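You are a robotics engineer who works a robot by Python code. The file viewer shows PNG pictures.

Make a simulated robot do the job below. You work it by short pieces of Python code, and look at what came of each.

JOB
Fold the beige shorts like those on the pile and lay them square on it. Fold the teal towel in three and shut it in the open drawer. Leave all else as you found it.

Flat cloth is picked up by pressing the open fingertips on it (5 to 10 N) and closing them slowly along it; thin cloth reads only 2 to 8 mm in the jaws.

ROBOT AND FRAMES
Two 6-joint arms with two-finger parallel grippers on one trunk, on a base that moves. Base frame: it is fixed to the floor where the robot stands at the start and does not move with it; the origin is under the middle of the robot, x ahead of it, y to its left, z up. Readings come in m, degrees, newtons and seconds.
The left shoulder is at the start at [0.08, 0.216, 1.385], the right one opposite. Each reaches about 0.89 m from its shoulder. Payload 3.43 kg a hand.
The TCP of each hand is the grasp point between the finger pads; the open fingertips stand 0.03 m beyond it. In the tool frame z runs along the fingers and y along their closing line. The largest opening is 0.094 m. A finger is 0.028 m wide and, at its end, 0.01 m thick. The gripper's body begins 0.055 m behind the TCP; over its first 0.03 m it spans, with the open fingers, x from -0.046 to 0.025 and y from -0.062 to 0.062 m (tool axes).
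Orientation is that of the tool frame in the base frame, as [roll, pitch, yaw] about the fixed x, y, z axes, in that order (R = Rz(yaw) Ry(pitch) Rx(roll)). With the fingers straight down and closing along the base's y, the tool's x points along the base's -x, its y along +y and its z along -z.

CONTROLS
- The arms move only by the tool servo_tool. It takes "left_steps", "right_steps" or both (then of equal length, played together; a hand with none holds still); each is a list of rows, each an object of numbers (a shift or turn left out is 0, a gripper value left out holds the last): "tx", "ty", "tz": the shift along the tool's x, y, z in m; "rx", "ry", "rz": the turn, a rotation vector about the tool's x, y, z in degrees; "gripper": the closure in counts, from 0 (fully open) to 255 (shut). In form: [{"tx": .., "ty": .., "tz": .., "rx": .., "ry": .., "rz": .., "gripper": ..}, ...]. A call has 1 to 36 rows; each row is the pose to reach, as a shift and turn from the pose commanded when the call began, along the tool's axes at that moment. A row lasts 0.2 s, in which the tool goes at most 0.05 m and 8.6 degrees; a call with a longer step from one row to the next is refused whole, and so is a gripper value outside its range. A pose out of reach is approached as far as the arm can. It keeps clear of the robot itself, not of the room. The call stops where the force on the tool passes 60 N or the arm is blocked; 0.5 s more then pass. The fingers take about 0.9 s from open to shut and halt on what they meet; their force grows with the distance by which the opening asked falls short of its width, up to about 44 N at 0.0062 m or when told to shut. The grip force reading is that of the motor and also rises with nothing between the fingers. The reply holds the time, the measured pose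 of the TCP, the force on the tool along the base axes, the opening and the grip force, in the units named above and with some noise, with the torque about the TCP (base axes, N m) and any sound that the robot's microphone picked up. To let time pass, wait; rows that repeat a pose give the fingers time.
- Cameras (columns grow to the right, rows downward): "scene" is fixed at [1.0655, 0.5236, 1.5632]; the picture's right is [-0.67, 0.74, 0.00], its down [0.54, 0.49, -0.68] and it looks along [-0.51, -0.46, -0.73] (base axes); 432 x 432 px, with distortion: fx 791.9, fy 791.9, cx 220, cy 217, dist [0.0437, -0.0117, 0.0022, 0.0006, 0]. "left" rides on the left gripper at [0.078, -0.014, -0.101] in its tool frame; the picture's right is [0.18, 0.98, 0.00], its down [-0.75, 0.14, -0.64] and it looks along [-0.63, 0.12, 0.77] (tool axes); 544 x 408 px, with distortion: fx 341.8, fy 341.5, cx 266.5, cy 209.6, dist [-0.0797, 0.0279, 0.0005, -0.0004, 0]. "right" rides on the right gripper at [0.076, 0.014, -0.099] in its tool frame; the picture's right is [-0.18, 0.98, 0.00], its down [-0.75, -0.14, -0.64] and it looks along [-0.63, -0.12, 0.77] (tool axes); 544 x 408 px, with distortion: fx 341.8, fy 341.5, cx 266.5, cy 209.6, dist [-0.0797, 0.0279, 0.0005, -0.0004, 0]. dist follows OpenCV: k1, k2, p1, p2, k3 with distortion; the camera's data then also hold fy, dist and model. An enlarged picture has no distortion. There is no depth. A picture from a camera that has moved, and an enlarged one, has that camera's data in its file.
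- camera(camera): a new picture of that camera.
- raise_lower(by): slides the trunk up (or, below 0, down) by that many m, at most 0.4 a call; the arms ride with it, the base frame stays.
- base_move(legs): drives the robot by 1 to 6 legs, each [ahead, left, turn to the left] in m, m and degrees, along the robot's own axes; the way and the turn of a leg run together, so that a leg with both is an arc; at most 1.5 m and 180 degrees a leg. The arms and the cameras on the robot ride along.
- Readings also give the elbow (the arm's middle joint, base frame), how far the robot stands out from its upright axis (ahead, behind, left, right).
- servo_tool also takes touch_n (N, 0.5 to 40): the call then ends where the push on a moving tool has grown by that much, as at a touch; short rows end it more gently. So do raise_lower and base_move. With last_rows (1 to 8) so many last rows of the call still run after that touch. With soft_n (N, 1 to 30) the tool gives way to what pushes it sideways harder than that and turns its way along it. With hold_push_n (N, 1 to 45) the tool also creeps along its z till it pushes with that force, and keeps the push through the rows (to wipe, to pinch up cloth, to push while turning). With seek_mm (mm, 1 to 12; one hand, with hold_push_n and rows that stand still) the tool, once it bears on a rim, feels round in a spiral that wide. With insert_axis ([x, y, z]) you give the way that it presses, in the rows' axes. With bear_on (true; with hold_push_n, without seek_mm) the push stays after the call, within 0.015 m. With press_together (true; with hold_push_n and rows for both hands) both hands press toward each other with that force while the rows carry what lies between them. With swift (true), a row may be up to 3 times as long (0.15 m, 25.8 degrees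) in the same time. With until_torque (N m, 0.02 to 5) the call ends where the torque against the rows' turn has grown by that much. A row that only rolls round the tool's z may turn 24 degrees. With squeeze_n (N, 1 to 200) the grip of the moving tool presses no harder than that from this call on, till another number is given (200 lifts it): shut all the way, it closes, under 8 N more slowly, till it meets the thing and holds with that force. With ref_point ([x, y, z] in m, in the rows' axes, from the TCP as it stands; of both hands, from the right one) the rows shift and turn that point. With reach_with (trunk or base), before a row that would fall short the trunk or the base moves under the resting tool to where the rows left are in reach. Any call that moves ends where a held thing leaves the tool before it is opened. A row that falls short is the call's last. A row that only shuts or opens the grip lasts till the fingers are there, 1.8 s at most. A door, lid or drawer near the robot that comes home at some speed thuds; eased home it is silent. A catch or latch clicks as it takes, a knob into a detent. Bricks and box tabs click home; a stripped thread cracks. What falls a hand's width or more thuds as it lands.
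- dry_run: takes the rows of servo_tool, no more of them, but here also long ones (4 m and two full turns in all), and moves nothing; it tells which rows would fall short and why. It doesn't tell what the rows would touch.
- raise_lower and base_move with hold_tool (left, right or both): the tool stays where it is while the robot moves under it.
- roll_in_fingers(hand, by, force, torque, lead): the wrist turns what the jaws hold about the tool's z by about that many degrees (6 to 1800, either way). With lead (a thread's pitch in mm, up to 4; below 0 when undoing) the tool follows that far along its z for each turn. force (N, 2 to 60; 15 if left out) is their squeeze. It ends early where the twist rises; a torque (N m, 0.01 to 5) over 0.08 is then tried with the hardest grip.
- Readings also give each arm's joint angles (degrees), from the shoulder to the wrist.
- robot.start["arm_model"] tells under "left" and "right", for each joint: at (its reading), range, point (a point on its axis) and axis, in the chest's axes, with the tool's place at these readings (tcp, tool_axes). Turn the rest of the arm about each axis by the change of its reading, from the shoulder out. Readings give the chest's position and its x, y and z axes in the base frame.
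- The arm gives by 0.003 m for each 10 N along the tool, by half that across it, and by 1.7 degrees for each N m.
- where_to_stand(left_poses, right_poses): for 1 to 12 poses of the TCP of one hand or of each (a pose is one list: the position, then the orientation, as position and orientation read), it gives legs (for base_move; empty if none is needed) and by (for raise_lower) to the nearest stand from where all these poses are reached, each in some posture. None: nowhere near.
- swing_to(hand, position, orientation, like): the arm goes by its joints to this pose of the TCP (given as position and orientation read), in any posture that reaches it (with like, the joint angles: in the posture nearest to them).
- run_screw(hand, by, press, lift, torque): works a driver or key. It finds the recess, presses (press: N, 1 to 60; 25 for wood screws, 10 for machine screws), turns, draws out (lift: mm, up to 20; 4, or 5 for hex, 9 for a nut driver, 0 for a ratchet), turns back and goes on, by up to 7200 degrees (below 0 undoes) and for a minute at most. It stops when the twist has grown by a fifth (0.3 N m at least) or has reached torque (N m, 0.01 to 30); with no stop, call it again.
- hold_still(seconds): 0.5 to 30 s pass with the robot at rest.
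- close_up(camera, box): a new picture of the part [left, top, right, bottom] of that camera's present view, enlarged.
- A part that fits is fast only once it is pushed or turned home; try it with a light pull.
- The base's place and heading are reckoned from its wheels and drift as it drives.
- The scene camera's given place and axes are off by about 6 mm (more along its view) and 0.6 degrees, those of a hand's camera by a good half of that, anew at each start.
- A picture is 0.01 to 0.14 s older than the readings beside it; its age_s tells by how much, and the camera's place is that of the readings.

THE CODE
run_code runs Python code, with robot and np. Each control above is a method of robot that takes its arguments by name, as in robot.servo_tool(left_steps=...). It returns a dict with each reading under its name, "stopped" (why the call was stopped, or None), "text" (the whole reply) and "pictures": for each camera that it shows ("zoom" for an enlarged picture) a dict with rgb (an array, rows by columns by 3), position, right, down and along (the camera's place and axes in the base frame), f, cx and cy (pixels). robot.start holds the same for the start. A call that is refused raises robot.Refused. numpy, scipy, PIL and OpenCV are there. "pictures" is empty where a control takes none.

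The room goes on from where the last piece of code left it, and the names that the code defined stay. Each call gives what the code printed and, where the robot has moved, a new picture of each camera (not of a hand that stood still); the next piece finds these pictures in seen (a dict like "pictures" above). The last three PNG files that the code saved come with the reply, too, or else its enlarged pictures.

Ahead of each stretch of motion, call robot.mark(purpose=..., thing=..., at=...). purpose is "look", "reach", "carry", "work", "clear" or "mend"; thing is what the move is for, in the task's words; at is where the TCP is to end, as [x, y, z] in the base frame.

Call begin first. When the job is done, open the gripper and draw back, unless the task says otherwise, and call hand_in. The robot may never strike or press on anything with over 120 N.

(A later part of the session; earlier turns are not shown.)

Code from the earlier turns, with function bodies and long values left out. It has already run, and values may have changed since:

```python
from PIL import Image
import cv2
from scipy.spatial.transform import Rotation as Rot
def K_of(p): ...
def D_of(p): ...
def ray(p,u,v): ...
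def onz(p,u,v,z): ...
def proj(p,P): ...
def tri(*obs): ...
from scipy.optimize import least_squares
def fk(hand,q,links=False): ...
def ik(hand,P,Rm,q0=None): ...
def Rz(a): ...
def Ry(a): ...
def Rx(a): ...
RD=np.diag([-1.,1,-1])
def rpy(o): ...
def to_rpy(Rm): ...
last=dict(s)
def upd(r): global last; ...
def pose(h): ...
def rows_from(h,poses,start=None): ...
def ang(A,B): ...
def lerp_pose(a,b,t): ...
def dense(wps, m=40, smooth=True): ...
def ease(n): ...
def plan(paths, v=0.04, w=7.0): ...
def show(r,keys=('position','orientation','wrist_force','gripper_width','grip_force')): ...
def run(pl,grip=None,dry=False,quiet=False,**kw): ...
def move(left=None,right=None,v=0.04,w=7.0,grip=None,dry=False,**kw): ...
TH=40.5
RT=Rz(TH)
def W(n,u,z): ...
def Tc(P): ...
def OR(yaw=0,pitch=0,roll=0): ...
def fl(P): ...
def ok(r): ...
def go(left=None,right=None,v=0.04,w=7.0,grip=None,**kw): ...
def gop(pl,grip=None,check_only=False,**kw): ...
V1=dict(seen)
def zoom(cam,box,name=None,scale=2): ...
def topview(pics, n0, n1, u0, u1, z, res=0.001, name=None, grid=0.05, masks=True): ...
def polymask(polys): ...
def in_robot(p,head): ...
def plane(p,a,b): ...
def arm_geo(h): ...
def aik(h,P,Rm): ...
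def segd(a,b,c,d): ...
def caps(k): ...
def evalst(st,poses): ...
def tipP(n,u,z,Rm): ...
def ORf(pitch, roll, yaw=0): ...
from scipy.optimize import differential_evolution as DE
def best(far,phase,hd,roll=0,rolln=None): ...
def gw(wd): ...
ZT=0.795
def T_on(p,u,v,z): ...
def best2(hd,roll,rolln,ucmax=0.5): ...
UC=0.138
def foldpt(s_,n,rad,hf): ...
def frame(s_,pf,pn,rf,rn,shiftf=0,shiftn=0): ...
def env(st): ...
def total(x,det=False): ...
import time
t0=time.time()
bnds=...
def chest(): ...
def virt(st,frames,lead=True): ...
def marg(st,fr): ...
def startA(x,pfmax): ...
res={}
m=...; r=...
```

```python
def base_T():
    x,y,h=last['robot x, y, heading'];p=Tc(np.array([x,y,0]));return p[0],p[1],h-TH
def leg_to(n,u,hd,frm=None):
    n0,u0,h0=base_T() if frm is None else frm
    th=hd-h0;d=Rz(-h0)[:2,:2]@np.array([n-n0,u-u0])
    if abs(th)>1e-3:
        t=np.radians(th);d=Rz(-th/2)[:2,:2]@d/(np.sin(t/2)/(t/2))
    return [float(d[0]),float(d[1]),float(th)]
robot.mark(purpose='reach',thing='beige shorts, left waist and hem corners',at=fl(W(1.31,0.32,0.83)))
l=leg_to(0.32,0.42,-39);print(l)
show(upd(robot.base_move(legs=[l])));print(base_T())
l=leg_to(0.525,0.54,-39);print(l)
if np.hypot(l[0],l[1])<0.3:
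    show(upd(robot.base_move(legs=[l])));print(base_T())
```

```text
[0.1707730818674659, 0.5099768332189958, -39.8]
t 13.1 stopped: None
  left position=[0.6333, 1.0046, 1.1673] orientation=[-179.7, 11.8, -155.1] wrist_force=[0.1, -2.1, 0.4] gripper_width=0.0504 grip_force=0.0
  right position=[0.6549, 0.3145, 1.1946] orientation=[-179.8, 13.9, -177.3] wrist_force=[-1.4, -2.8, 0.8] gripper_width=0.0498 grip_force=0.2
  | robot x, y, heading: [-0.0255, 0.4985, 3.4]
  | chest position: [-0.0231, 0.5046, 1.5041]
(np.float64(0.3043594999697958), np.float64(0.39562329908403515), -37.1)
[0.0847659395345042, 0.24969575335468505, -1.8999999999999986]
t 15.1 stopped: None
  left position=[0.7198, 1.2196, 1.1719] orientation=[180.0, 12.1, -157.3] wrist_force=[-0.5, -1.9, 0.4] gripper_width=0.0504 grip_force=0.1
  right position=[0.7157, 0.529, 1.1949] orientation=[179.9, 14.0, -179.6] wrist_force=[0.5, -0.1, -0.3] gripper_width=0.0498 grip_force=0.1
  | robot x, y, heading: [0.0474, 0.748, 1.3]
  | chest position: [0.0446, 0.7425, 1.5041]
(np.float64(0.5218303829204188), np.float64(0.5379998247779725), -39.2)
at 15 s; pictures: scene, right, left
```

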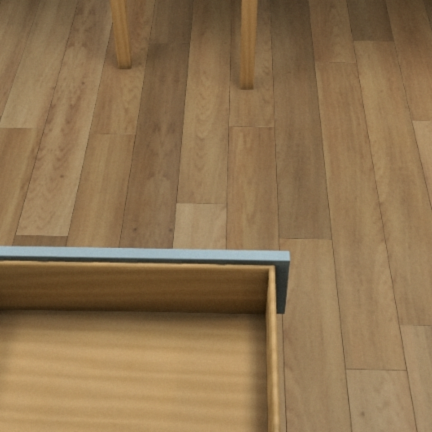

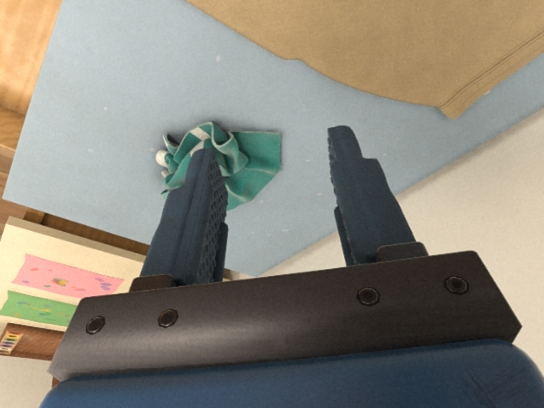

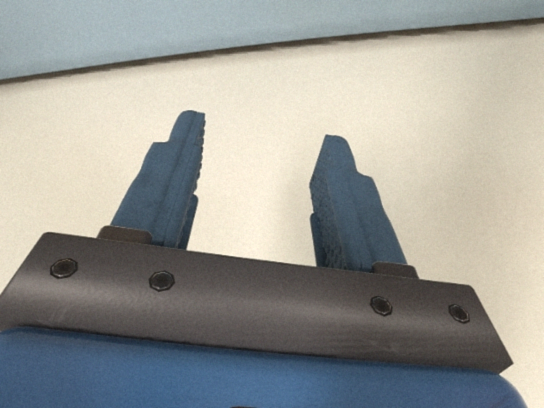

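```python
V3=dict(seen)
for nm,uv in dict(waistR=(449,119),waistR2=(441,108),notch=(300,60),tabfar=(257,276),tabr1=(3,198),tabr2=(55,5)).items(): print(nm,T_on(V3['right'],*uv,0.80 if nm[0]!='t' else ZT))
print('before notch',T_on(V1['right'],329,150,0.8))
print('left back edge',T_on(V3['left'],0,80,ZT),T_on(V3['left'],543,19,ZT))
_=topview([(V3['right'],None)],0.8,1.5,-0.85,0.3,0.80,res=0.001,name='top.png')
print(Tc(pose('left')[0]),Tc(pose('right')[0]))
Zt2=zoom('right',[145,110,295,222],'towel.png')
```

```text
waistR [ 1.3403 -0.0617  0.8   ]
waistR2 [ 1.3051 -0.059   0.8   ]
notch [ 1.05   -0.1512  0.8   ]
tabfar [ 1.4595 -0.7705  0.795 ]
tabr1 [ 0.7537 -0.7856  0.795 ]
tabr2 [ 0.7442 -0.2912  0.795 ]
before notch [ 1.047  -0.1491  0.8   ]
left back edge [1.4594 0.0094 0.795 ] [1.4573 0.7858 0.795 ]
[1.3394 0.4599 1.1719] [ 0.8878 -0.0626  1.1949]
at 15 s; pictures: top.png, towel.png
```

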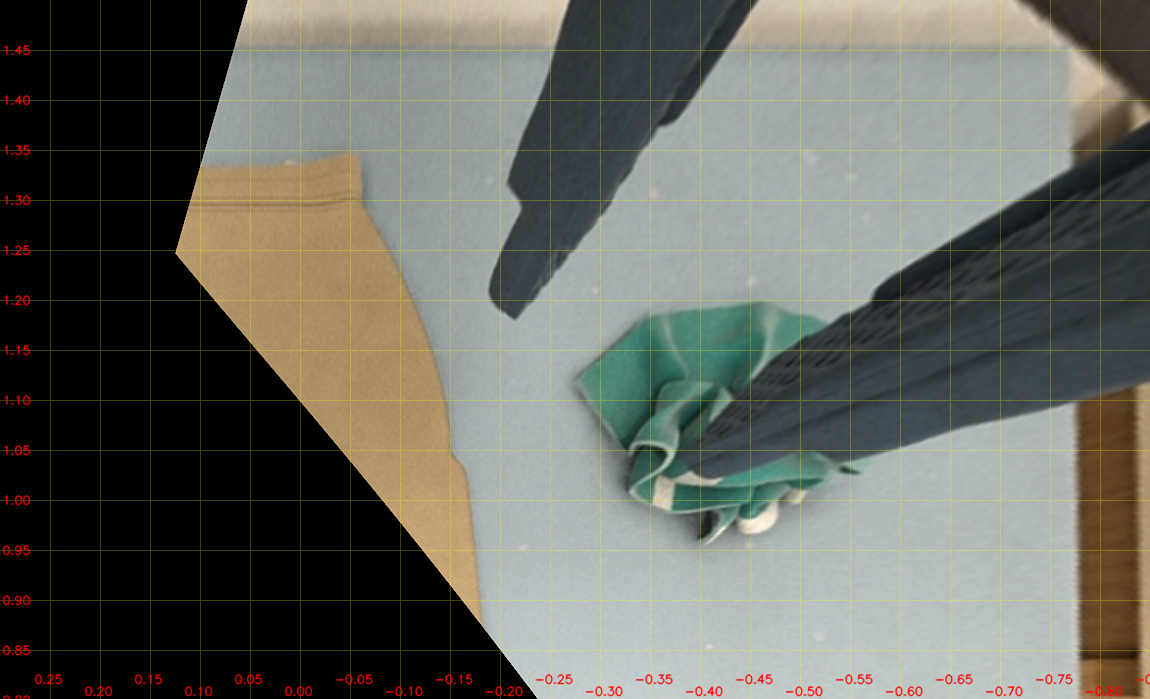

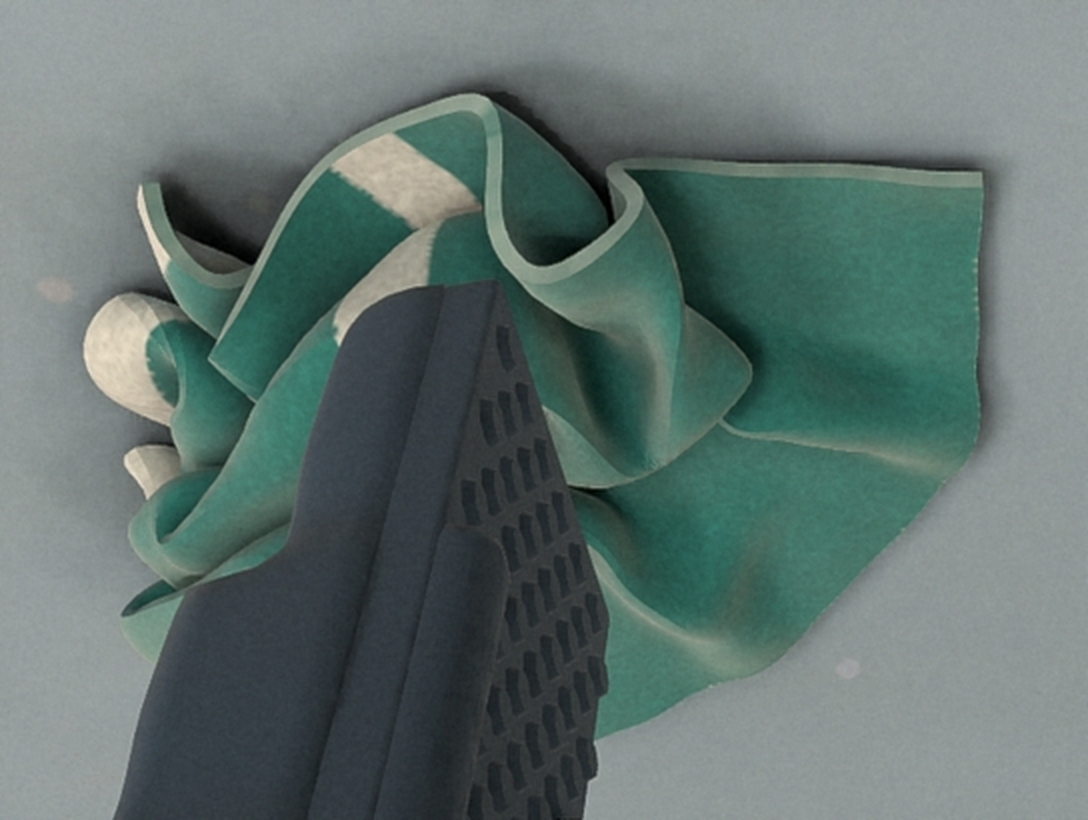

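```python
dz=1.504-1.285
Rf=ORf(18,0,-8);Rn=ORf(14,0,12)
PF=tipP(1.312,0.328,ZT+0.055+dz,Rf);PN=tipP(0.885,0.445,ZT+0.045+dz,Rn)
robot.mark(purpose='reach',thing='beige shorts, left waist and hem corners',at=fl(PF-[0,0,dz]))
l0=pose('left');r0=pose('right')
Rm_=ORf(28,0,5)
r=go(left=[lerp_pose(l0,(PF,Rf),.5),(PF,Rf)],right=[(W(0.92,0.18,1.11),Rm_),(PN,Rn)])
if r is not None and not r['stopped']:
    V4={c:robot.camera(camera=c)['pictures'][c] for c in('left','right')}
    show(upd(robot.raise_lower(by=-dz)))
    Image.fromarray(np.hstack([V4['left']['rgb'],V4['right']['rgb']])).save('mid.png')
```

```text
t 19.5 stopped: None
  left position=[0.7776, 1.0995, 1.0962] orientation=[-180.0, 17.9, -147.3] wrist_force=[-1.4, -1.2, 2.3] gripper_width=0.0504 grip_force=0.0
  right position=[0.3803, 0.9101, 1.0866] orientation=[-179.8, 14.0, -127.5] wrist_force=[1.8, -2.2, 0.2] gripper_width=0.0498 grip_force=0.0
  | left joints allow a turn about the tool's z of: [190.0, -150.0]
  | right joints allow a turn about the tool's z of: [160.0, -170.0]
  | robot x, y, heading: [0.045, 0.75, 1.2]
  | chest position: [0.0459, 0.748, 1.5041]
t 22.7 stopped: None
  left position=[0.7775, 1.0988, 0.8782] orientation=[-180.0, 18.0, -147.3] wrist_force=[0.5, -1.0, 1.8] gripper_width=0.0504 grip_force=0.0
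  right position=[0.3796, 0.9097, 0.8687] orientation=[-179.8, 14.1, -127.5] wrist_force=[0.1, -1.4, 1.8] gripper_width=0.0498 grip_force=0.0
  | robot x, y, heading: [0.045, 0.75, 1.2]
  | chest position: [0.0453, 0.748, 1.2847]
at 23 s; pictures: scene, right, left, mid.png
```

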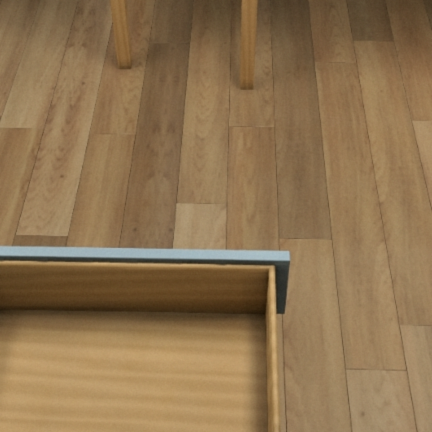

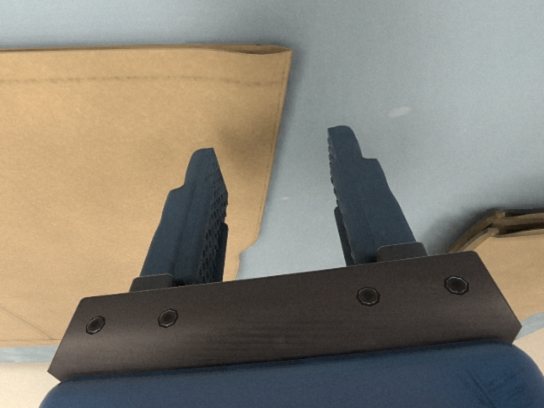

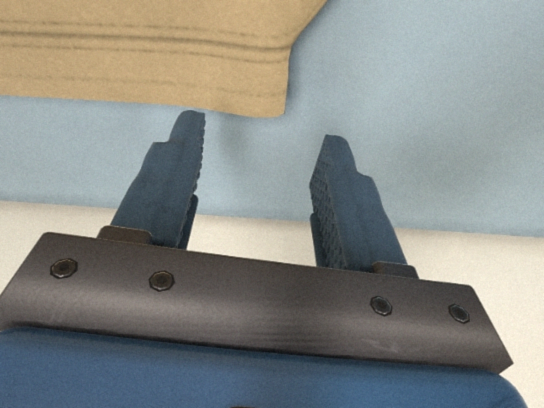

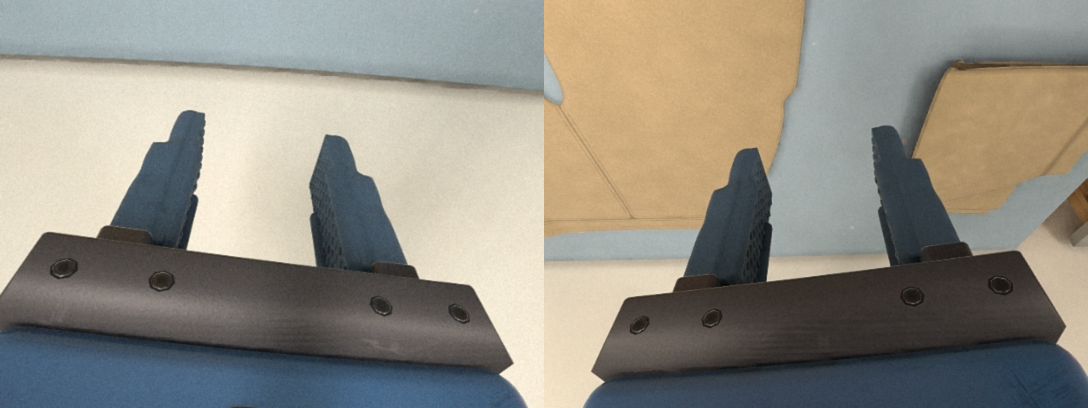

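```python
V5=dict(seen)
for z in(0.795,0.80,0.805):
    print(z,'hem corner',T_on(V5['right'],292,50,z),'hem mid',T_on(V5['right'],0,51,z),'edge',T_on(V5['right'],272,160,z),'waist corner',T_on(V5['left'],285,116,z),T_on(V5['left'],291,48,z),T_on(V5['left'],0,96,z))
print('speck',tri((V5['right'],400,112),(V4['right'],814-544,42)));print(Tc(tri((V5['right'],400,112),(V4['right'],814-544,42))[0]))
# fingertips predicted vs seen
for h in('left','right'):
    P,Rm=pose(h);wd=last[h+'_gripper_width']
    pts=[P+Rm@np.array([x,sy*(wd/2+t),0.03]) for sy in(-1,1) for x,t in((0.014,0),(0.014,0.01),(-0.014,0))]
    uv=proj(V5[h],pts);im=cv2.resize(V5[h]['rgb'],None,fx=2,fy=2,interpolation=cv2.INTER_CUBIC)
    for q in uv: cv2.circle(im,(int(q[0]*2+.5),int(q[1]*2+.5)),3,(255,0,0),-1)
    Image.fromarray(im[100:600,200:900]).save(h+'_f.png');print(h,uv.round(1).tolist())
_=topview([(V4['right'],None)],0.85,1.45,0.0,1.0,0.82,res=0.001,name='top.png')
```

```text
0.795 hem corner [0.862  0.4607 0.795 ] hem mid [0.861  0.3268 0.795 ] edge [0.9346 0.4545 0.795 ] waist corner [1.3388 0.3385 0.795 ] [1.2948 0.3378 0.795 ] [1.3359 0.1657 0.795 ]
0.8 hem corner [0.8594 0.4601 0.8   ] hem mid [0.8583 0.3305 0.8   ] edge [0.9296 0.454  0.8   ] waist corner [1.3342 0.3383 0.8   ] [1.2918 0.3375 0.8   ] [1.3315 0.171  0.8   ]
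0.805 hem corner [0.8567 0.4594 0.805 ] hem mid [0.8557 0.3343 0.805 ] edge [0.9245 0.4535 0.805 ] waist corner [1.3297 0.338  0.805 ] [1.2887 0.3373 0.805 ] [1.3271 0.1763 0.805 ]
speck (array([0.3683, 0.9423, 0.8636]), [0.04275009420063281, 0.042750094200632756])
[0.892  0.4773 0.8636]
left [[211.5, 118.4], [187.0, 114.4], [206.2, 174.3], [329.9, 138.8], [352.1, 142.8], [312.4, 190.5]]
right [[199.7, 137.0], [177.2, 141.1], [217.6, 189.6], [318.0, 116.7], [342.8, 112.6], [323.7, 173.4]]
at 23 s; pictures: left_f.png, right_f.png, top.png
```

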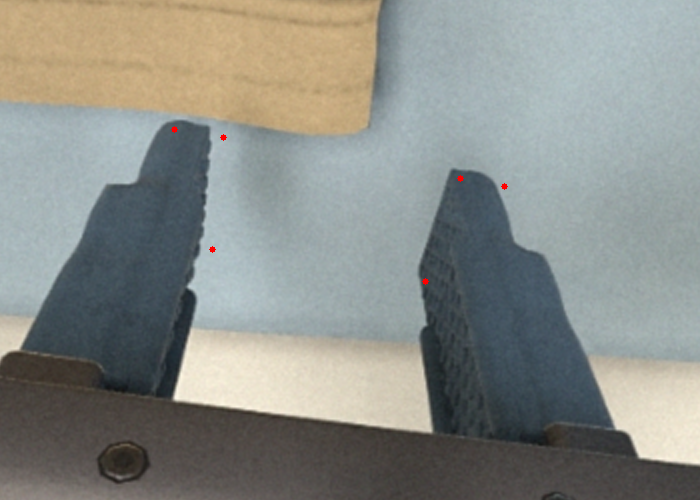

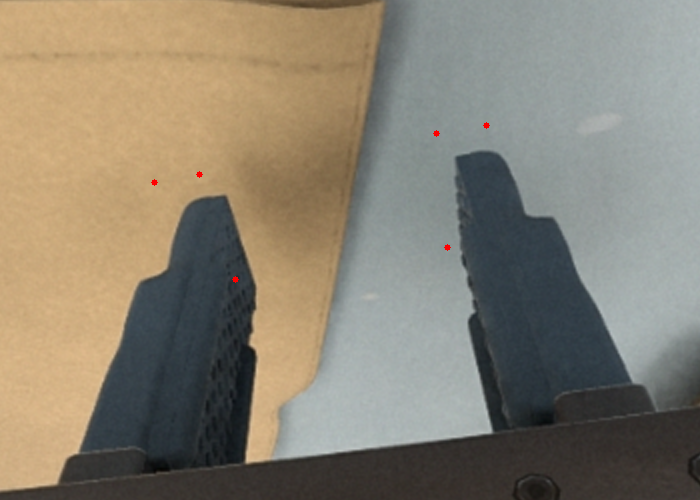

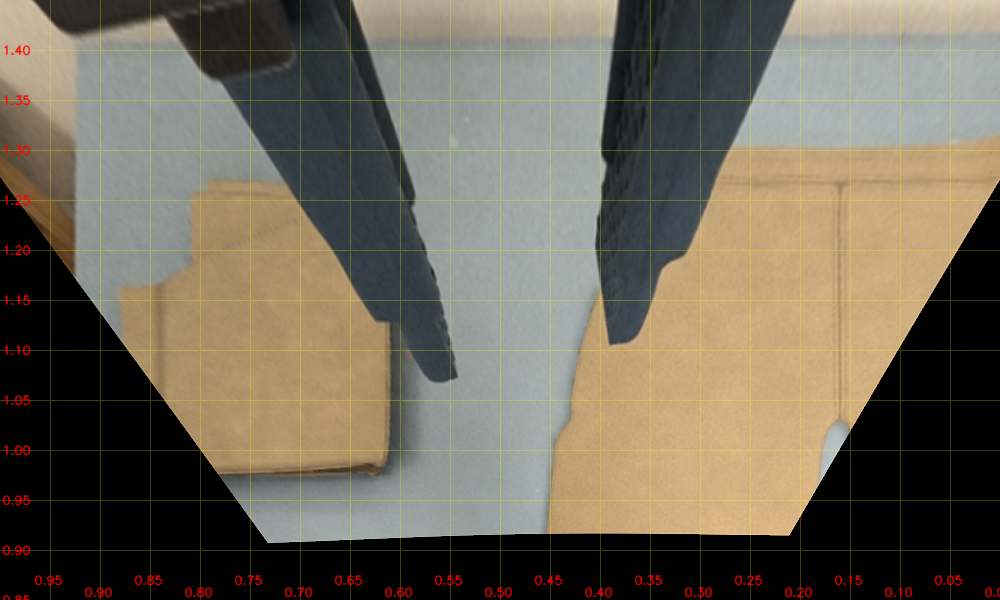

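```python
obs={'left':[(0.0504,-1,1,204.5,113),(0.0504,1,1,326,134.5),(0.0504,1,-1,310,186),(0.0939,-1,1,152.5,105),(0.0939,1,1,374,143.5),(0.0939,1,-1,353,192.5)],
     'right':[(0.0498,-1,1,213,147.5),(0.0498,-1,-1,227.5,194),(0.0498,1,1,328,128.5),(0.0939,-1,1,167,156),(0.0939,-1,-1,185.5,201),(0.0939,1,1,378.5,120),(0.0939,1,-1,378,172.5)]}
CAL={'left':np.zeros(6),'right':np.zeros(6)}
def cor(p,h,c=None):
    c=CAL[h] if c is None else c
    q=dict(p);A=np.stack([p['right'],p['down'],p['along']],1)
    q['position']=np.array(p['position'])+A@c[:3];B=A@Rot.from_rotvec(c[3:]).as_matrix()
    q['right'],q['down'],q['along']=B[:,0],B[:,1],B[:,2];return q
PZ={h:pose(h) for h in obs}
pairs=[(('left',V1,(178,52)),('right',V1,(495,35))),(('left',V1,(199,145)),('right',V1,(479,127))),(('left',V1,(200.5,119.7)),('right',V1,(491.5,98.5))),(('left',V1,(192.5,53)),('right',V1,(507.5,30)))]
def resid(x):
    out=[];cs={'left':x[:6],'right':x[6:12]};hw=x[12]
    for h in obs:
        P,Rm=PZ[h];p=cor(V5[h],h,cs[h])
        for wd,sy,sx,u,v in obs[h]:
            out+=list((proj(p,P+Rm@np.array([sx*hw,sy*(wd/2+x[13]),0.03]))[0]-[u,v])/1.0)
        out+=list(cs[h][:3]/0.0035)+list(cs[h][3:]/np.radians(0.35))
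    for (h1,A,a),(h2,B,b) in pairs:
        out+=list((onz(cor(A[h1],h1,cs[h1]),*a,0.797)-onz(cor(B[h2],h2,cs[h2]),*b,0.797))[:2]/0.003)
    out+=[(hw-0.014)/0.002,x[13]/0.001];return np.array(out)
r=least_squares(resid,np.r_[np.zeros(12),0.014,0],x_scale=0.003);print(r.x,r.fun.round(1))
CAL={'left':r.x[:6],'right':r.x[6:12]}
def C(V,h): return cor(V[h],h)
for z in(0.795,0.80):
    print(z,'hem corner',T_on(C(V5,'right'),292,50,z),'edge',T_on(C(V5,'right'),272,160,z),'waist corner',T_on(C(V5,'left'),285,116,z),T_on(C(V5,'left'),291,48,z))
    print('  V1 hemL',T_on(C(V1,'left'),399,97,z),'waistL',T_on(C(V1,'left'),272,237,z),'hemR',T_on(C(V1,'right'),307,67,z),'V3 waistR',T_on(C(V3,'right'),449,119,z))
```

```text
[ 0.0026  0.0023  0.0003  0.0002 -0.0037 -0.0029 -0.0053 -0.0022 -0.0083  0.0008  0.0037  0.0008  0.0135  0.0005] [ 0.8  0.7  0.3  0.3 -0.3 -0.7 -0.7 -0.1  0.   0.1  0.1 -0.3  0.7  0.6  0.1  0.  -0.6 -0.5 -0.1 -0.1  0.6  0.7 -0.6 -0.2 -0.7 -0.5  0.2  0.2  0.5
  0.1 -0.1 -0.3 -1.5 -0.6 -2.4  0.1  0.6  0.1  0.2 -0.9 -0.6  0.1  0.2  0.4 -0.3  0.9 -0.3  0.5]
0.795 hem corner [0.8556 0.4561 0.795 ] edge [0.9295 0.4499 0.795 ] waist corner [1.3416 0.3405 0.795 ] [1.2972 0.3397 0.795 ]
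  V1 hemL [0.8628 0.4568 0.795 ] waistL [1.3381 0.3368 0.795 ] hemR [ 0.8601 -0.1766  0.795 ] V3 waistR [ 1.3415 -0.0578  0.795 ]
0.8 hem corner [0.8529 0.4554 0.8   ] edge [0.9244 0.4494 0.8   ] waist corner [1.3371 0.3402 0.8   ] [1.2941 0.3395 0.8   ]
  V1 hemL [0.8598 0.4542 0.8   ] waistL [1.3301 0.3355 0.8   ] hemR [ 0.8571 -0.1769  0.8   ] V3 waistR [ 1.336  -0.0571  0.8   ]
at 23 s; pictures: none, as the robot has not moved
```

```python
def lowcorner(Rm): return 0.014*abs(Rm[2,0])
def tipT(h):
    P,Rm=pose(h);t=Tc(P+0.03*Rm[:,2]);return np.r_[t,t[2]-lowcorner(Rm)]
gap=0.008
PF=tipP(1.314,0.333,ZT+lowcorner(Rf),Rf)-gap*Rf[:,2];PN=tipP(0.885,0.447,ZT+lowcorner(Rn),Rn)-gap*Rn[:,2]
r=go(left=(PF,Rf),right=(PN,Rn),v=0.025)
r=upd(robot.servo_tool(left_steps=[{}]*5,right_steps=[{}]*5,hold_push_n=7));show(r);print(tipT('left'),tipT('right'))
```

```text
t 24.2 stopped: None
  left position=[0.7732, 1.1004, 0.8358] orientation=[-179.9, 18.0, -147.7] wrist_force=[0.3, 0.2, 4.1] gripper_width=0.0504 grip_force=0.0
  right position=[0.3777, 0.9072, 0.8353] orientation=[179.7, 13.7, -127.6] wrist_force=[0.7, -1.4, 1.3] gripper_width=0.0498 grip_force=0.1
  | left joints allow a turn about the tool's z of: [190.0, -140.0]
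  | right joints allow a turn about the tool's z of: [160.0, -170.0]
  | robot x, y, heading: [0.045, 0.75, 1.2]
  | chest position: [0.0454, 0.7481, 1.2846]
t 25.4 stopped: None
  left position=[0.7732, 1.1003, 0.8353] orientation=[-179.7, 18.0, -147.7] wrist_force=[0.3, 0.0, 7.1] gripper_width=0.0501 grip_force=0.1
  right position=[0.3777, 0.9075, 0.8341] orientation=[-179.9, 13.8, -127.5] wrist_force=[-1.0, -2.7, 7.0] gripper_width=0.0498 grip_force=0.1
  | left joints allow a turn about the tool's z of: [190.0, -140.0]
  | right joints allow a turn about the tool's z of: [160.0, -170.0]
  | robot x, y, heading: [0.045, 0.75, 1.2]
  | chest position: [0.0445, 0.7475, 1.2847]
[1.3117 0.333  0.8068 0.8024] [0.8836 0.4462 0.805  0.8016]
at 25 s; pictures: scene, right, left
```

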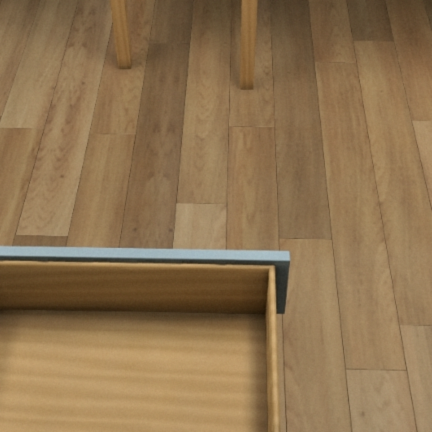

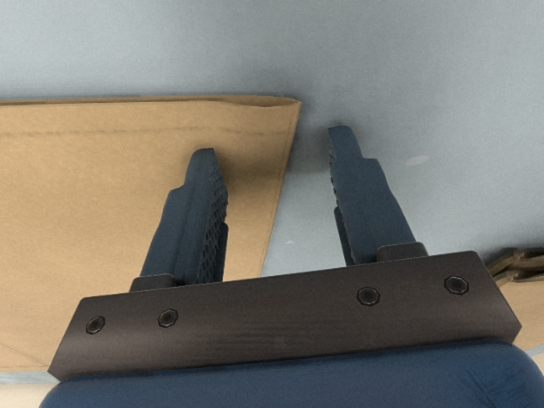

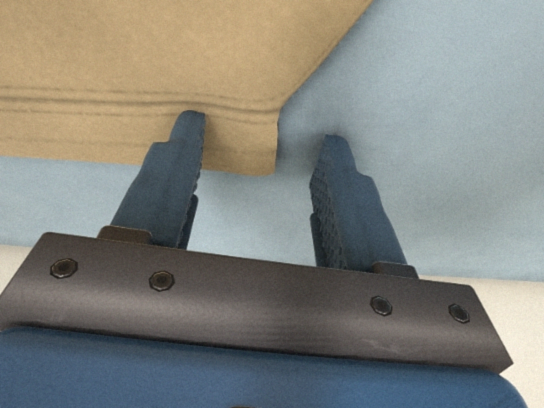

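```python
def pinch_rows(w0,side,n=9,keep=1.0,tail=3):
    # side: sign of tool y toward the finger that is to stay put
    rows=[]
    for i in range(n+tail):
        wd=w0*max(0,1-(i+1)/n); wl=w0*min(1,max(0,1-i/n))
        rows.append(dict(ty=float(side*keep*(w0-max(wl,0.006))/2),gripper=255.0 if wd<0.008 else gw(wd)))
    return rows
r=upd(robot.servo_tool(left_steps=pinch_rows(0.05,-1),right_steps=pinch_rows(0.05,-1),hold_push_n=7));show(r);print(tipT('left'),tipT('right'))
```

```text
t 28.7 stopped: None
  left position=[0.784, 1.0827, 0.836] orientation=[-179.6, 18.1, -147.7] wrist_force=[-1.2, 2.4, 8.1] gripper_width=0.0033 grip_force=27.7
  right position=[0.3947, 0.8955, 0.8349] orientation=[179.9, 14.1, -127.2] wrist_force=[0.2, 0.7, 5.8] gripper_width=0.0036 grip_force=17.0
  | left joints allow a turn about the tool's z of: [190.0, -140.0]
  | right joints allow a turn about the tool's z of: [170.0, -170.0]
  | robot x, y, heading: [0.045, 0.75, 1.2]
  | chest position: [0.044, 0.7478, 1.2846]
[1.3085 0.3126 0.8075 0.8031] [0.8888 0.4262 0.8058 0.8024]
at 29 s; pictures: scene, right, left
```

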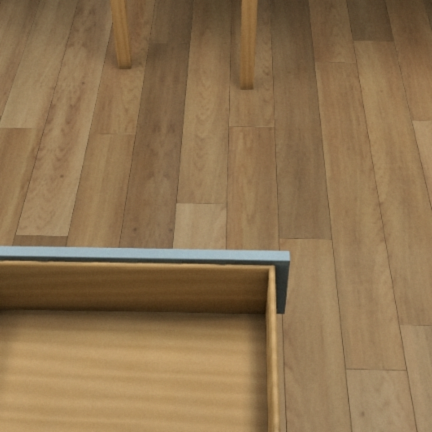

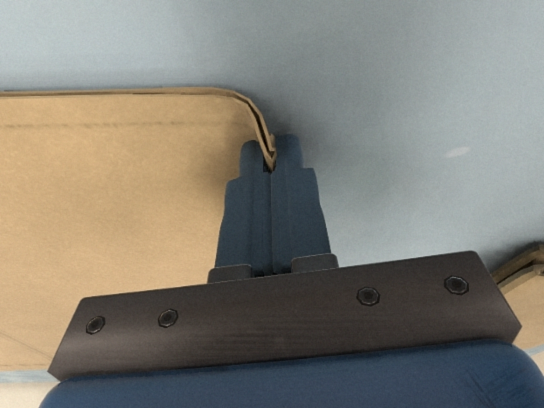

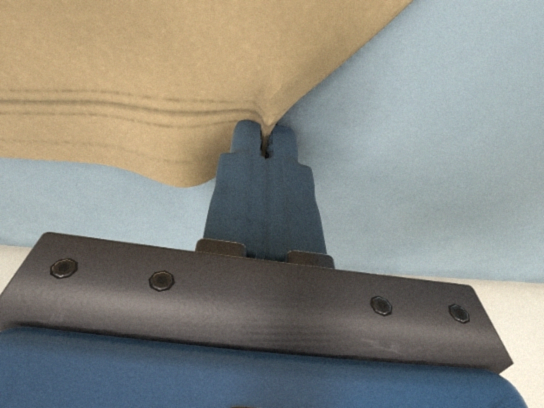

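```python
_=zoom('right',[200,70,340,175],'a.png');_=zoom('left',[190,70,340,182],'b.png')
```

```text
at 29 s; pictures: a.png, b.png
```

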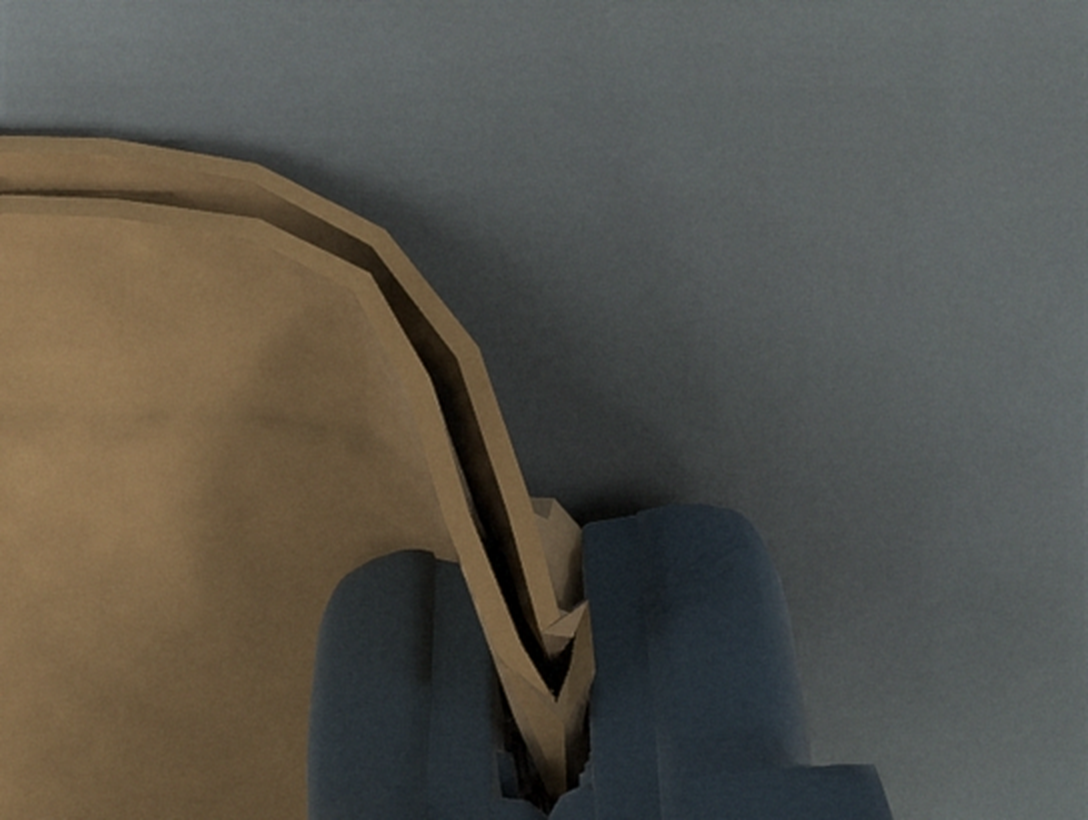

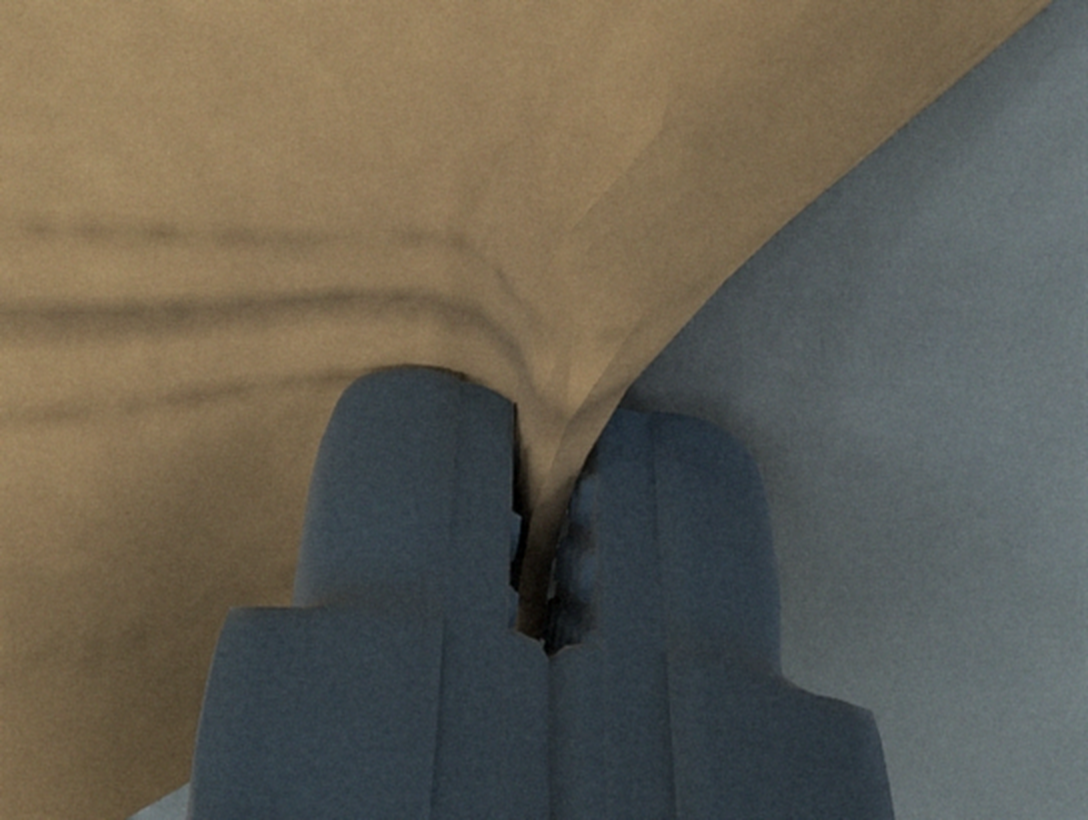

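```python
ZT=0.799
def FR(far,near):
    out={}
    for h,(n,u,hh,p,ro,y) in(('left',far),('right',near)):
        Rm=ORf(p,ro,y);out[h]=(tipP(n,u,ZT+hh,Rm),Rm)
    return out
stA=(0.522,0.538,-39.3,1.2847);stA2=(0.522,0.328,-39.3,1.2847);stB=(0.545,0.16,-45,1.2847)
F1a=FR((1.306,0.295,0.055,20,3,-6),(0.893,0.375,0.085,28,0,9))
F1=FR((1.303,0.25,0.105,22,5,-3),(0.897,0.26,0.17,38,0,3))
F2=FR((1.303,0.04,0.105,22,5,-3),(0.897,0.05,0.17,38,0,3))
F3a=FR((1.306,0.0,0.065,22,-10,3),(0.893,-0.07,0.105,28,-12,-5))
F3=FR((1.3085,-0.02,0.022,20,-25,8),(0.889,-0.137,0.022,14,-25,-12))
for st,frs in((stA,[F1a,F1]),(stA2,[F2]),(stB,[F2,F3a,F3])):
    print(st,virt(st,frs))
    for f in frs:
        m=marg(st,f);print('    ',[(k,round(float(m[k]),3)) for k in sorted(m,key=m.get)[:4]])
```

```text
(0.522, 0.538, -39.3, 1.2847) every row is in reach
     [('tabfl', 0.039), ('leg', 0.041), ('righttrunk', 0.047), ('rightq5', 0.051)]
     [('rightq5', 0.037), ('tabfl', 0.039), ('leg', 0.041), ('rightq4', 0.045)]
(0.522, 0.328, -39.3, 1.2847) every row is in reach
     [('rightq5', 0.037), ('tabfl', 0.039), ('rightq4', 0.045), ('leftreach', 0.059)]
(0.545, 0.16, -45, 1.2847) right hand would fall short: row 2 (row 2: the arm would meet the robot's body; short by 0.037 m and 4.0 degrees; another posture of the arm reaches the last pose; with reach_with the robot looks for a place from which the rows are in reach)
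     [('righttrunk', 0.015), ('tabfl', 0.016), ('arms', 0.034), ('rightq5', 0.038)]
     [('tabfl', 0.016), ('rightq5', 0.041), ('rightelz', 0.057), ('righttrunk', 0.059)]
     [('leftreach', 0.007), ('tabfl', 0.016), ('rightq5', 0.04), ('rightelz', 0.064)]
at 29 s; pictures: scene
```

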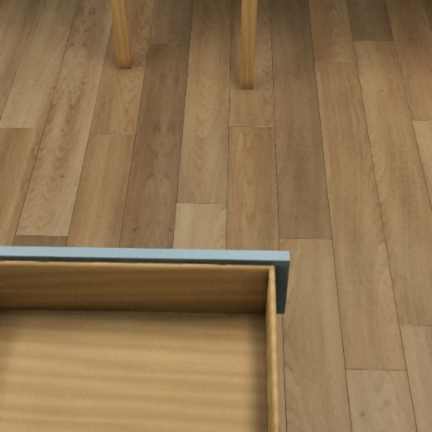

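```python
F1a=FR((1.306,0.295,0.055,20,3,-6),(0.893,0.365,0.095,28,0,9))
F1b=FR((1.304,0.27,0.09,21,4,-4),(0.896,0.27,0.165,36,-3,5))
F1=FR((1.303,0.245,0.108,22,5,-3),(0.898,0.17,0.175,38,-5,2))
F2=FR((1.303,0.035,0.108,22,5,-3),(0.898,-0.04,0.175,38,-5,2))
F3a=FR((1.306,0.0,0.07,23,-10,3),(0.894,-0.10,0.105,28,-14,-5))
F3=FR((1.3085,-0.02,0.022,22,-25,8),(0.889,-0.137,0.022,14,-25,-12))
for stB in((0.525,0.11,-39.3,1.2847),(0.525,0.13,-45,1.2847)):
  for st,frs in((stA,[F1a,F1b,F1]),(stB,[F2,F3a,F3])):
    print(st,virt(st,frs))
    for f in frs:
        m=marg(st,f);print('    ',[(k,round(float(m[k]),3)) for k in sorted(m,key=m.get)[:4]])
```

```text
(0.522, 0.538, -39.3, 1.2847) every row is in reach
     [('tabfl', 0.039), ('leg', 0.041), ('rightq5', 0.044), ('righttrunk', 0.049)]
     [('rightq5', 0.03), ('tabfl', 0.039), ('leg', 0.041), ('rightq4', 0.05)]
     [('rightq5', 0.029), ('tabfl', 0.039), ('leg', 0.041), ('leftreach', 0.055)]
(0.525, 0.11, -39.3, 1.2847) every row is in reach
     [('tabfl', 0.036), ('rightq5', 0.037), ('rightq4', 0.041), ('righttrunk', 0.044)]
     [('tabfl', 0.036), ('rightq5', 0.044), ('rightelz', 0.057), ('righttrunk', 0.06)]
     [('leftreach', 0.004), ('tabfl', 0.036), ('rightq5', 0.048), ('rightelz', 0.059)]
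(0.522, 0.538, -39.3, 1.2847) every row is in reach
     [('tabfl', 0.039), ('leg', 0.041), ('rightq5', 0.044), ('righttrunk', 0.049)]
     [('rightq5', 0.03), ('tabfl', 0.039), ('leg', 0.041), ('rightq4', 0.05)]
     [('rightq5', 0.029), ('tabfl', 0.039), ('leg', 0.041), ('leftreach', 0.055)]
(0.525, 0.13, -45, 1.2847) every row is in reach
     [('tabfl', 0.036), ('rightq5', 0.04), ('righttrunk', 0.044), ('rightq4', 0.052)]
     [('tabfl', 0.036), ('rightq5', 0.045), ('rightelz', 0.061), ('righttrunk', 0.063)]
     [('leftreach', 0.02), ('tabfl', 0.036), ('rightq5', 0.048), ('rightelz', 0.066)]
at 29 s; pictures: scene
```

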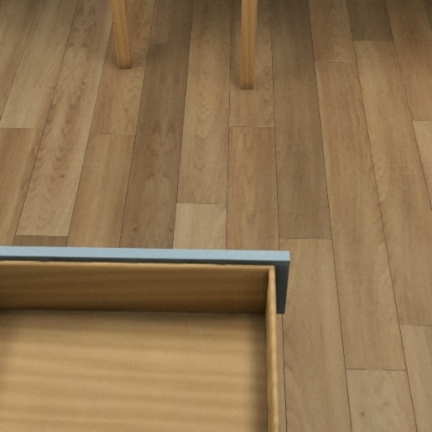

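```python
robot.mark(purpose='work',thing='beige shorts, fold left leg onto right',at=fl(F3['left'][0]))
r=go(left=[f['left'] for f in(F1a,F1b,F1)],right=[f['right'] for f in(F1a,F1b,F1)],v=0.026,w=5)
print(tipT('left'),tipT('right'))
```

```text
t 32.2 stopped: None
  left position=[0.8234, 1.0275, 0.9312] orientation=[-175.2, 21.4, -140.7] wrist_force=[-0.7, 1.1, 1.3] gripper_width=0.0033 grip_force=26.2
  right position=[0.5614, 0.698, 0.9945] orientation=[173.8, 37.4, -141.3] wrist_force=[-0.4, -1.8, 0.3] gripper_width=0.003 grip_force=15.1
  | left joints allow a turn about the tool's z of: [200.0, -130.0]
  | right joints allow a turn about the tool's z of: [180.0, -150.0]
  | robot x, y, heading: [0.045, 0.75, 1.2]
  | chest position: [0.0457, 0.7481, 1.2846]
[1.3043 0.2438 0.9034 0.8983] [0.8984 0.1688 0.9708 0.9623]
at 32 s; pictures: scene, right, left
```

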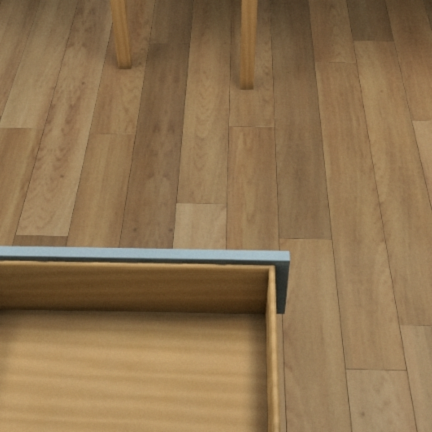

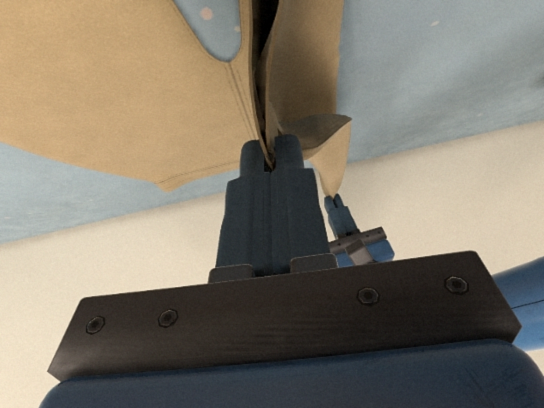

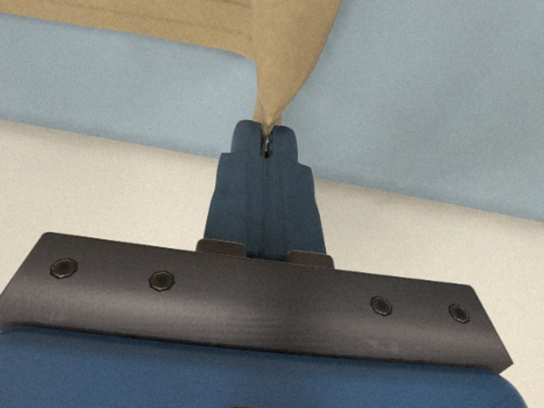

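```python
n0,u0,h0=base_T()
r=upd(robot.base_move(legs=[leg_to(n0,u0-0.21,h0)]));show(r);print(base_T(),tipT('left'),tipT('right'))
V6={c:robot.camera(camera=c)['pictures'][c] for c in('left','right')}
Image.fromarray(np.hstack([V6['left']['rgb'],V6['right']['rgb']])).save('mid.png')
if not r['stopped']:
    r=upd(robot.base_move(legs=[leg_to(0.525,0.125,-45)],hold_tool='both'));show(r);print(base_T(),tipT('left'),tipT('right'))
```

```text
t 35.6 stopped: None
  left position=[0.9519, 0.8767, 0.9317] orientation=[-174.8, 21.8, -140.5] wrist_force=[-1.0, 0.8, -1.0] gripper_width=0.003 grip_force=44.3
  right position=[0.6911, 0.5464, 0.9946] orientation=[173.9, 37.4, -141.1] wrist_force=[-0.1, -1.2, 0.8] gripper_width=0.003 grip_force=14.6
  | robot x, y, heading: [0.1752, 0.5933, 1.4]
  | chest position: [0.1753, 0.5952, 1.2846]
(np.float64(0.5185406522474234), np.float64(0.3373655613230503), -39.1) [1.3042 0.0455 0.904  0.8988] [ 0.8986 -0.0307  0.9709  0.9624]
t 40.4 stopped: None
  left position=[0.954, 0.8728, 0.9316] orientation=[-174.7, 21.7, -140.8] wrist_force=[0.4, -2.0, 0.9] gripper_width=0.003 grip_force=43.9
  right position=[0.6911, 0.5444, 0.994] orientation=[173.9, 37.3, -141.4] wrist_force=[0.1, -2.6, 0.1] gripper_width=0.003 grip_force=14.9
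  | robot x, y, heading: [0.3153, 0.4386, -4.9]
  | chest position: [0.3182, 0.4381, 1.2846]
(np.float64(0.5246039149513083), np.float64(0.1287430868736667), -45.4) [1.3032 0.0411 0.9038 0.8987] [ 0.8972 -0.0323  0.9703  0.9618]
at 40 s; pictures: scene, right, left, mid.png
```

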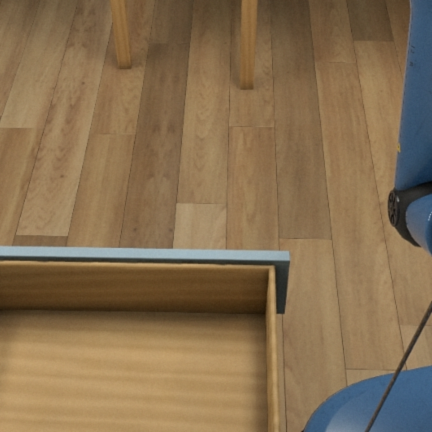

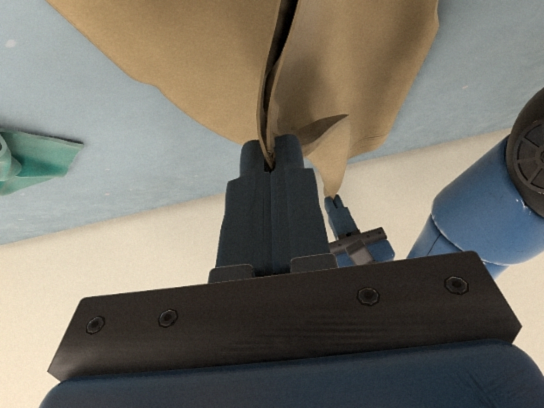

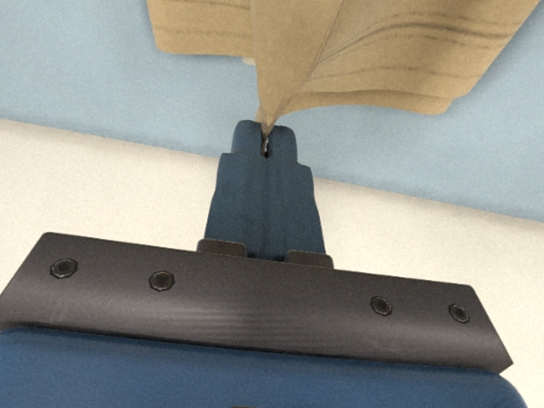

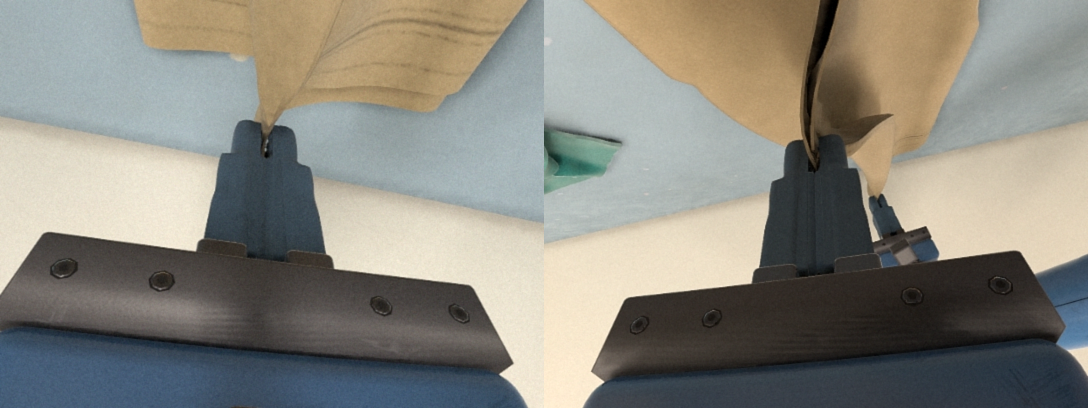

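```python
V7=dict(seen)
print('waistR',T_on(C(V7,'left'),160,51,0.803),T_on(C(V7,'left'),146,0,0.803),'fold at waist',T_on(C(V7,'left'),446,112,0.806))
print('notch',T_on(C(V7,'right'),155,88,0.802),'edge',T_on(C(V7,'right'),46,0,0.802),'fold',T_on(C(V7,'right'),437,25,0.81),T_on(C(V7,'right'),385,140,0.81),'towel corner',T_on(C(V7,'right'),83,144,0.802))
print('V3 notch',T_on(C(V3,'right'),300,60,0.802),'towel corner',T_on(C(V3,'right'),280.5,134,0.802))
_=zoom('right',[220,40,440,205],'a.png')
```

```text
waistR [ 1.3421 -0.043   0.803 ] [ 1.3067 -0.0465  0.803 ] fold at waist [1.3412 0.1611 0.806 ]
notch [ 1.0465 -0.1381  0.802 ] edge [ 0.9216 -0.1641  0.802 ] fold [1.043  0.1521 0.81  ] [1.3257 0.1626 0.81  ] towel corner [ 1.1158 -0.2664  0.802 ]
V3 notch [ 1.0424 -0.1471  0.802 ] towel corner [ 1.1154 -0.2731  0.802 ]
at 41 s; pictures: a.png
```

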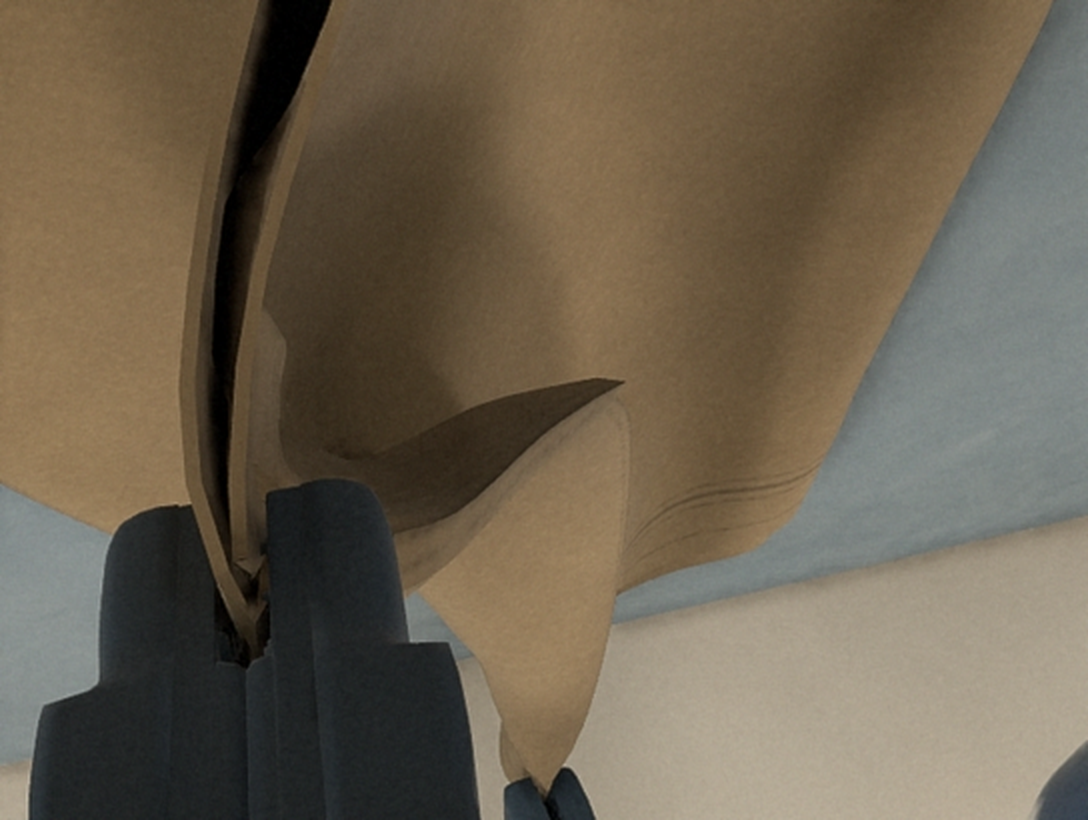

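```python
F3a=FR((1.310,0.008,0.072,24,-18,3),(0.894,-0.095,0.11,27,-20,-5))
F3=FR((1.313,-0.010,0.028,26,-38,8),(0.890,-0.130,0.028,14,-40,-12))
st=(*base_T(),1.2846)
for f in(F3a,F3):
    m=marg(st,f);print('    ',[(k,round(float(m[k]),3)) for k in sorted(m,key=m.get)[:4]])
r=go(left=[f['left'] for f in(F3a,F3)],right=[f['right'] for f in(F3a,F3)],v=0.022,w=5)
print(tipT('left'),tipT('right'))
```

```text
[('tabfl', 0.037), ('rightq5', 0.042), ('rightelz', 0.063), ('righttrunk', 0.068)]
     [('leftreach', -0.022), ('tabfl', 0.037), ('rightq5', 0.054), ('rightelz', 0.066)]
t 44.0 stopped: None
  left position=[1.0076, 0.8248, 0.8475] orientation=[139.1, 20.3, -148.0] wrist_force=[-0.3, 0.5, 2.3] gripper_width=0.0027 grip_force=44.3
  right position=[0.7634, 0.4598, 0.8495] orientation=[139.0, 10.9, -160.5] wrist_force=[1.9, 1.3, 2.1] gripper_width=0.003 grip_force=15.1
  | left joints allow a turn about the tool's z of: [220.0, -120.0]
  | right joints allow a turn about the tool's z of: [170.0, -170.0]
  | robot x, y, heading: [0.3152, 0.4386, -4.9]
  | chest position: [0.3177, 0.4385, 1.2846]
[ 1.3125 -0.0089  0.8262  0.8214] [ 0.8902 -0.1293  0.8273  0.8246]
at 44 s; pictures: scene, right, left
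```

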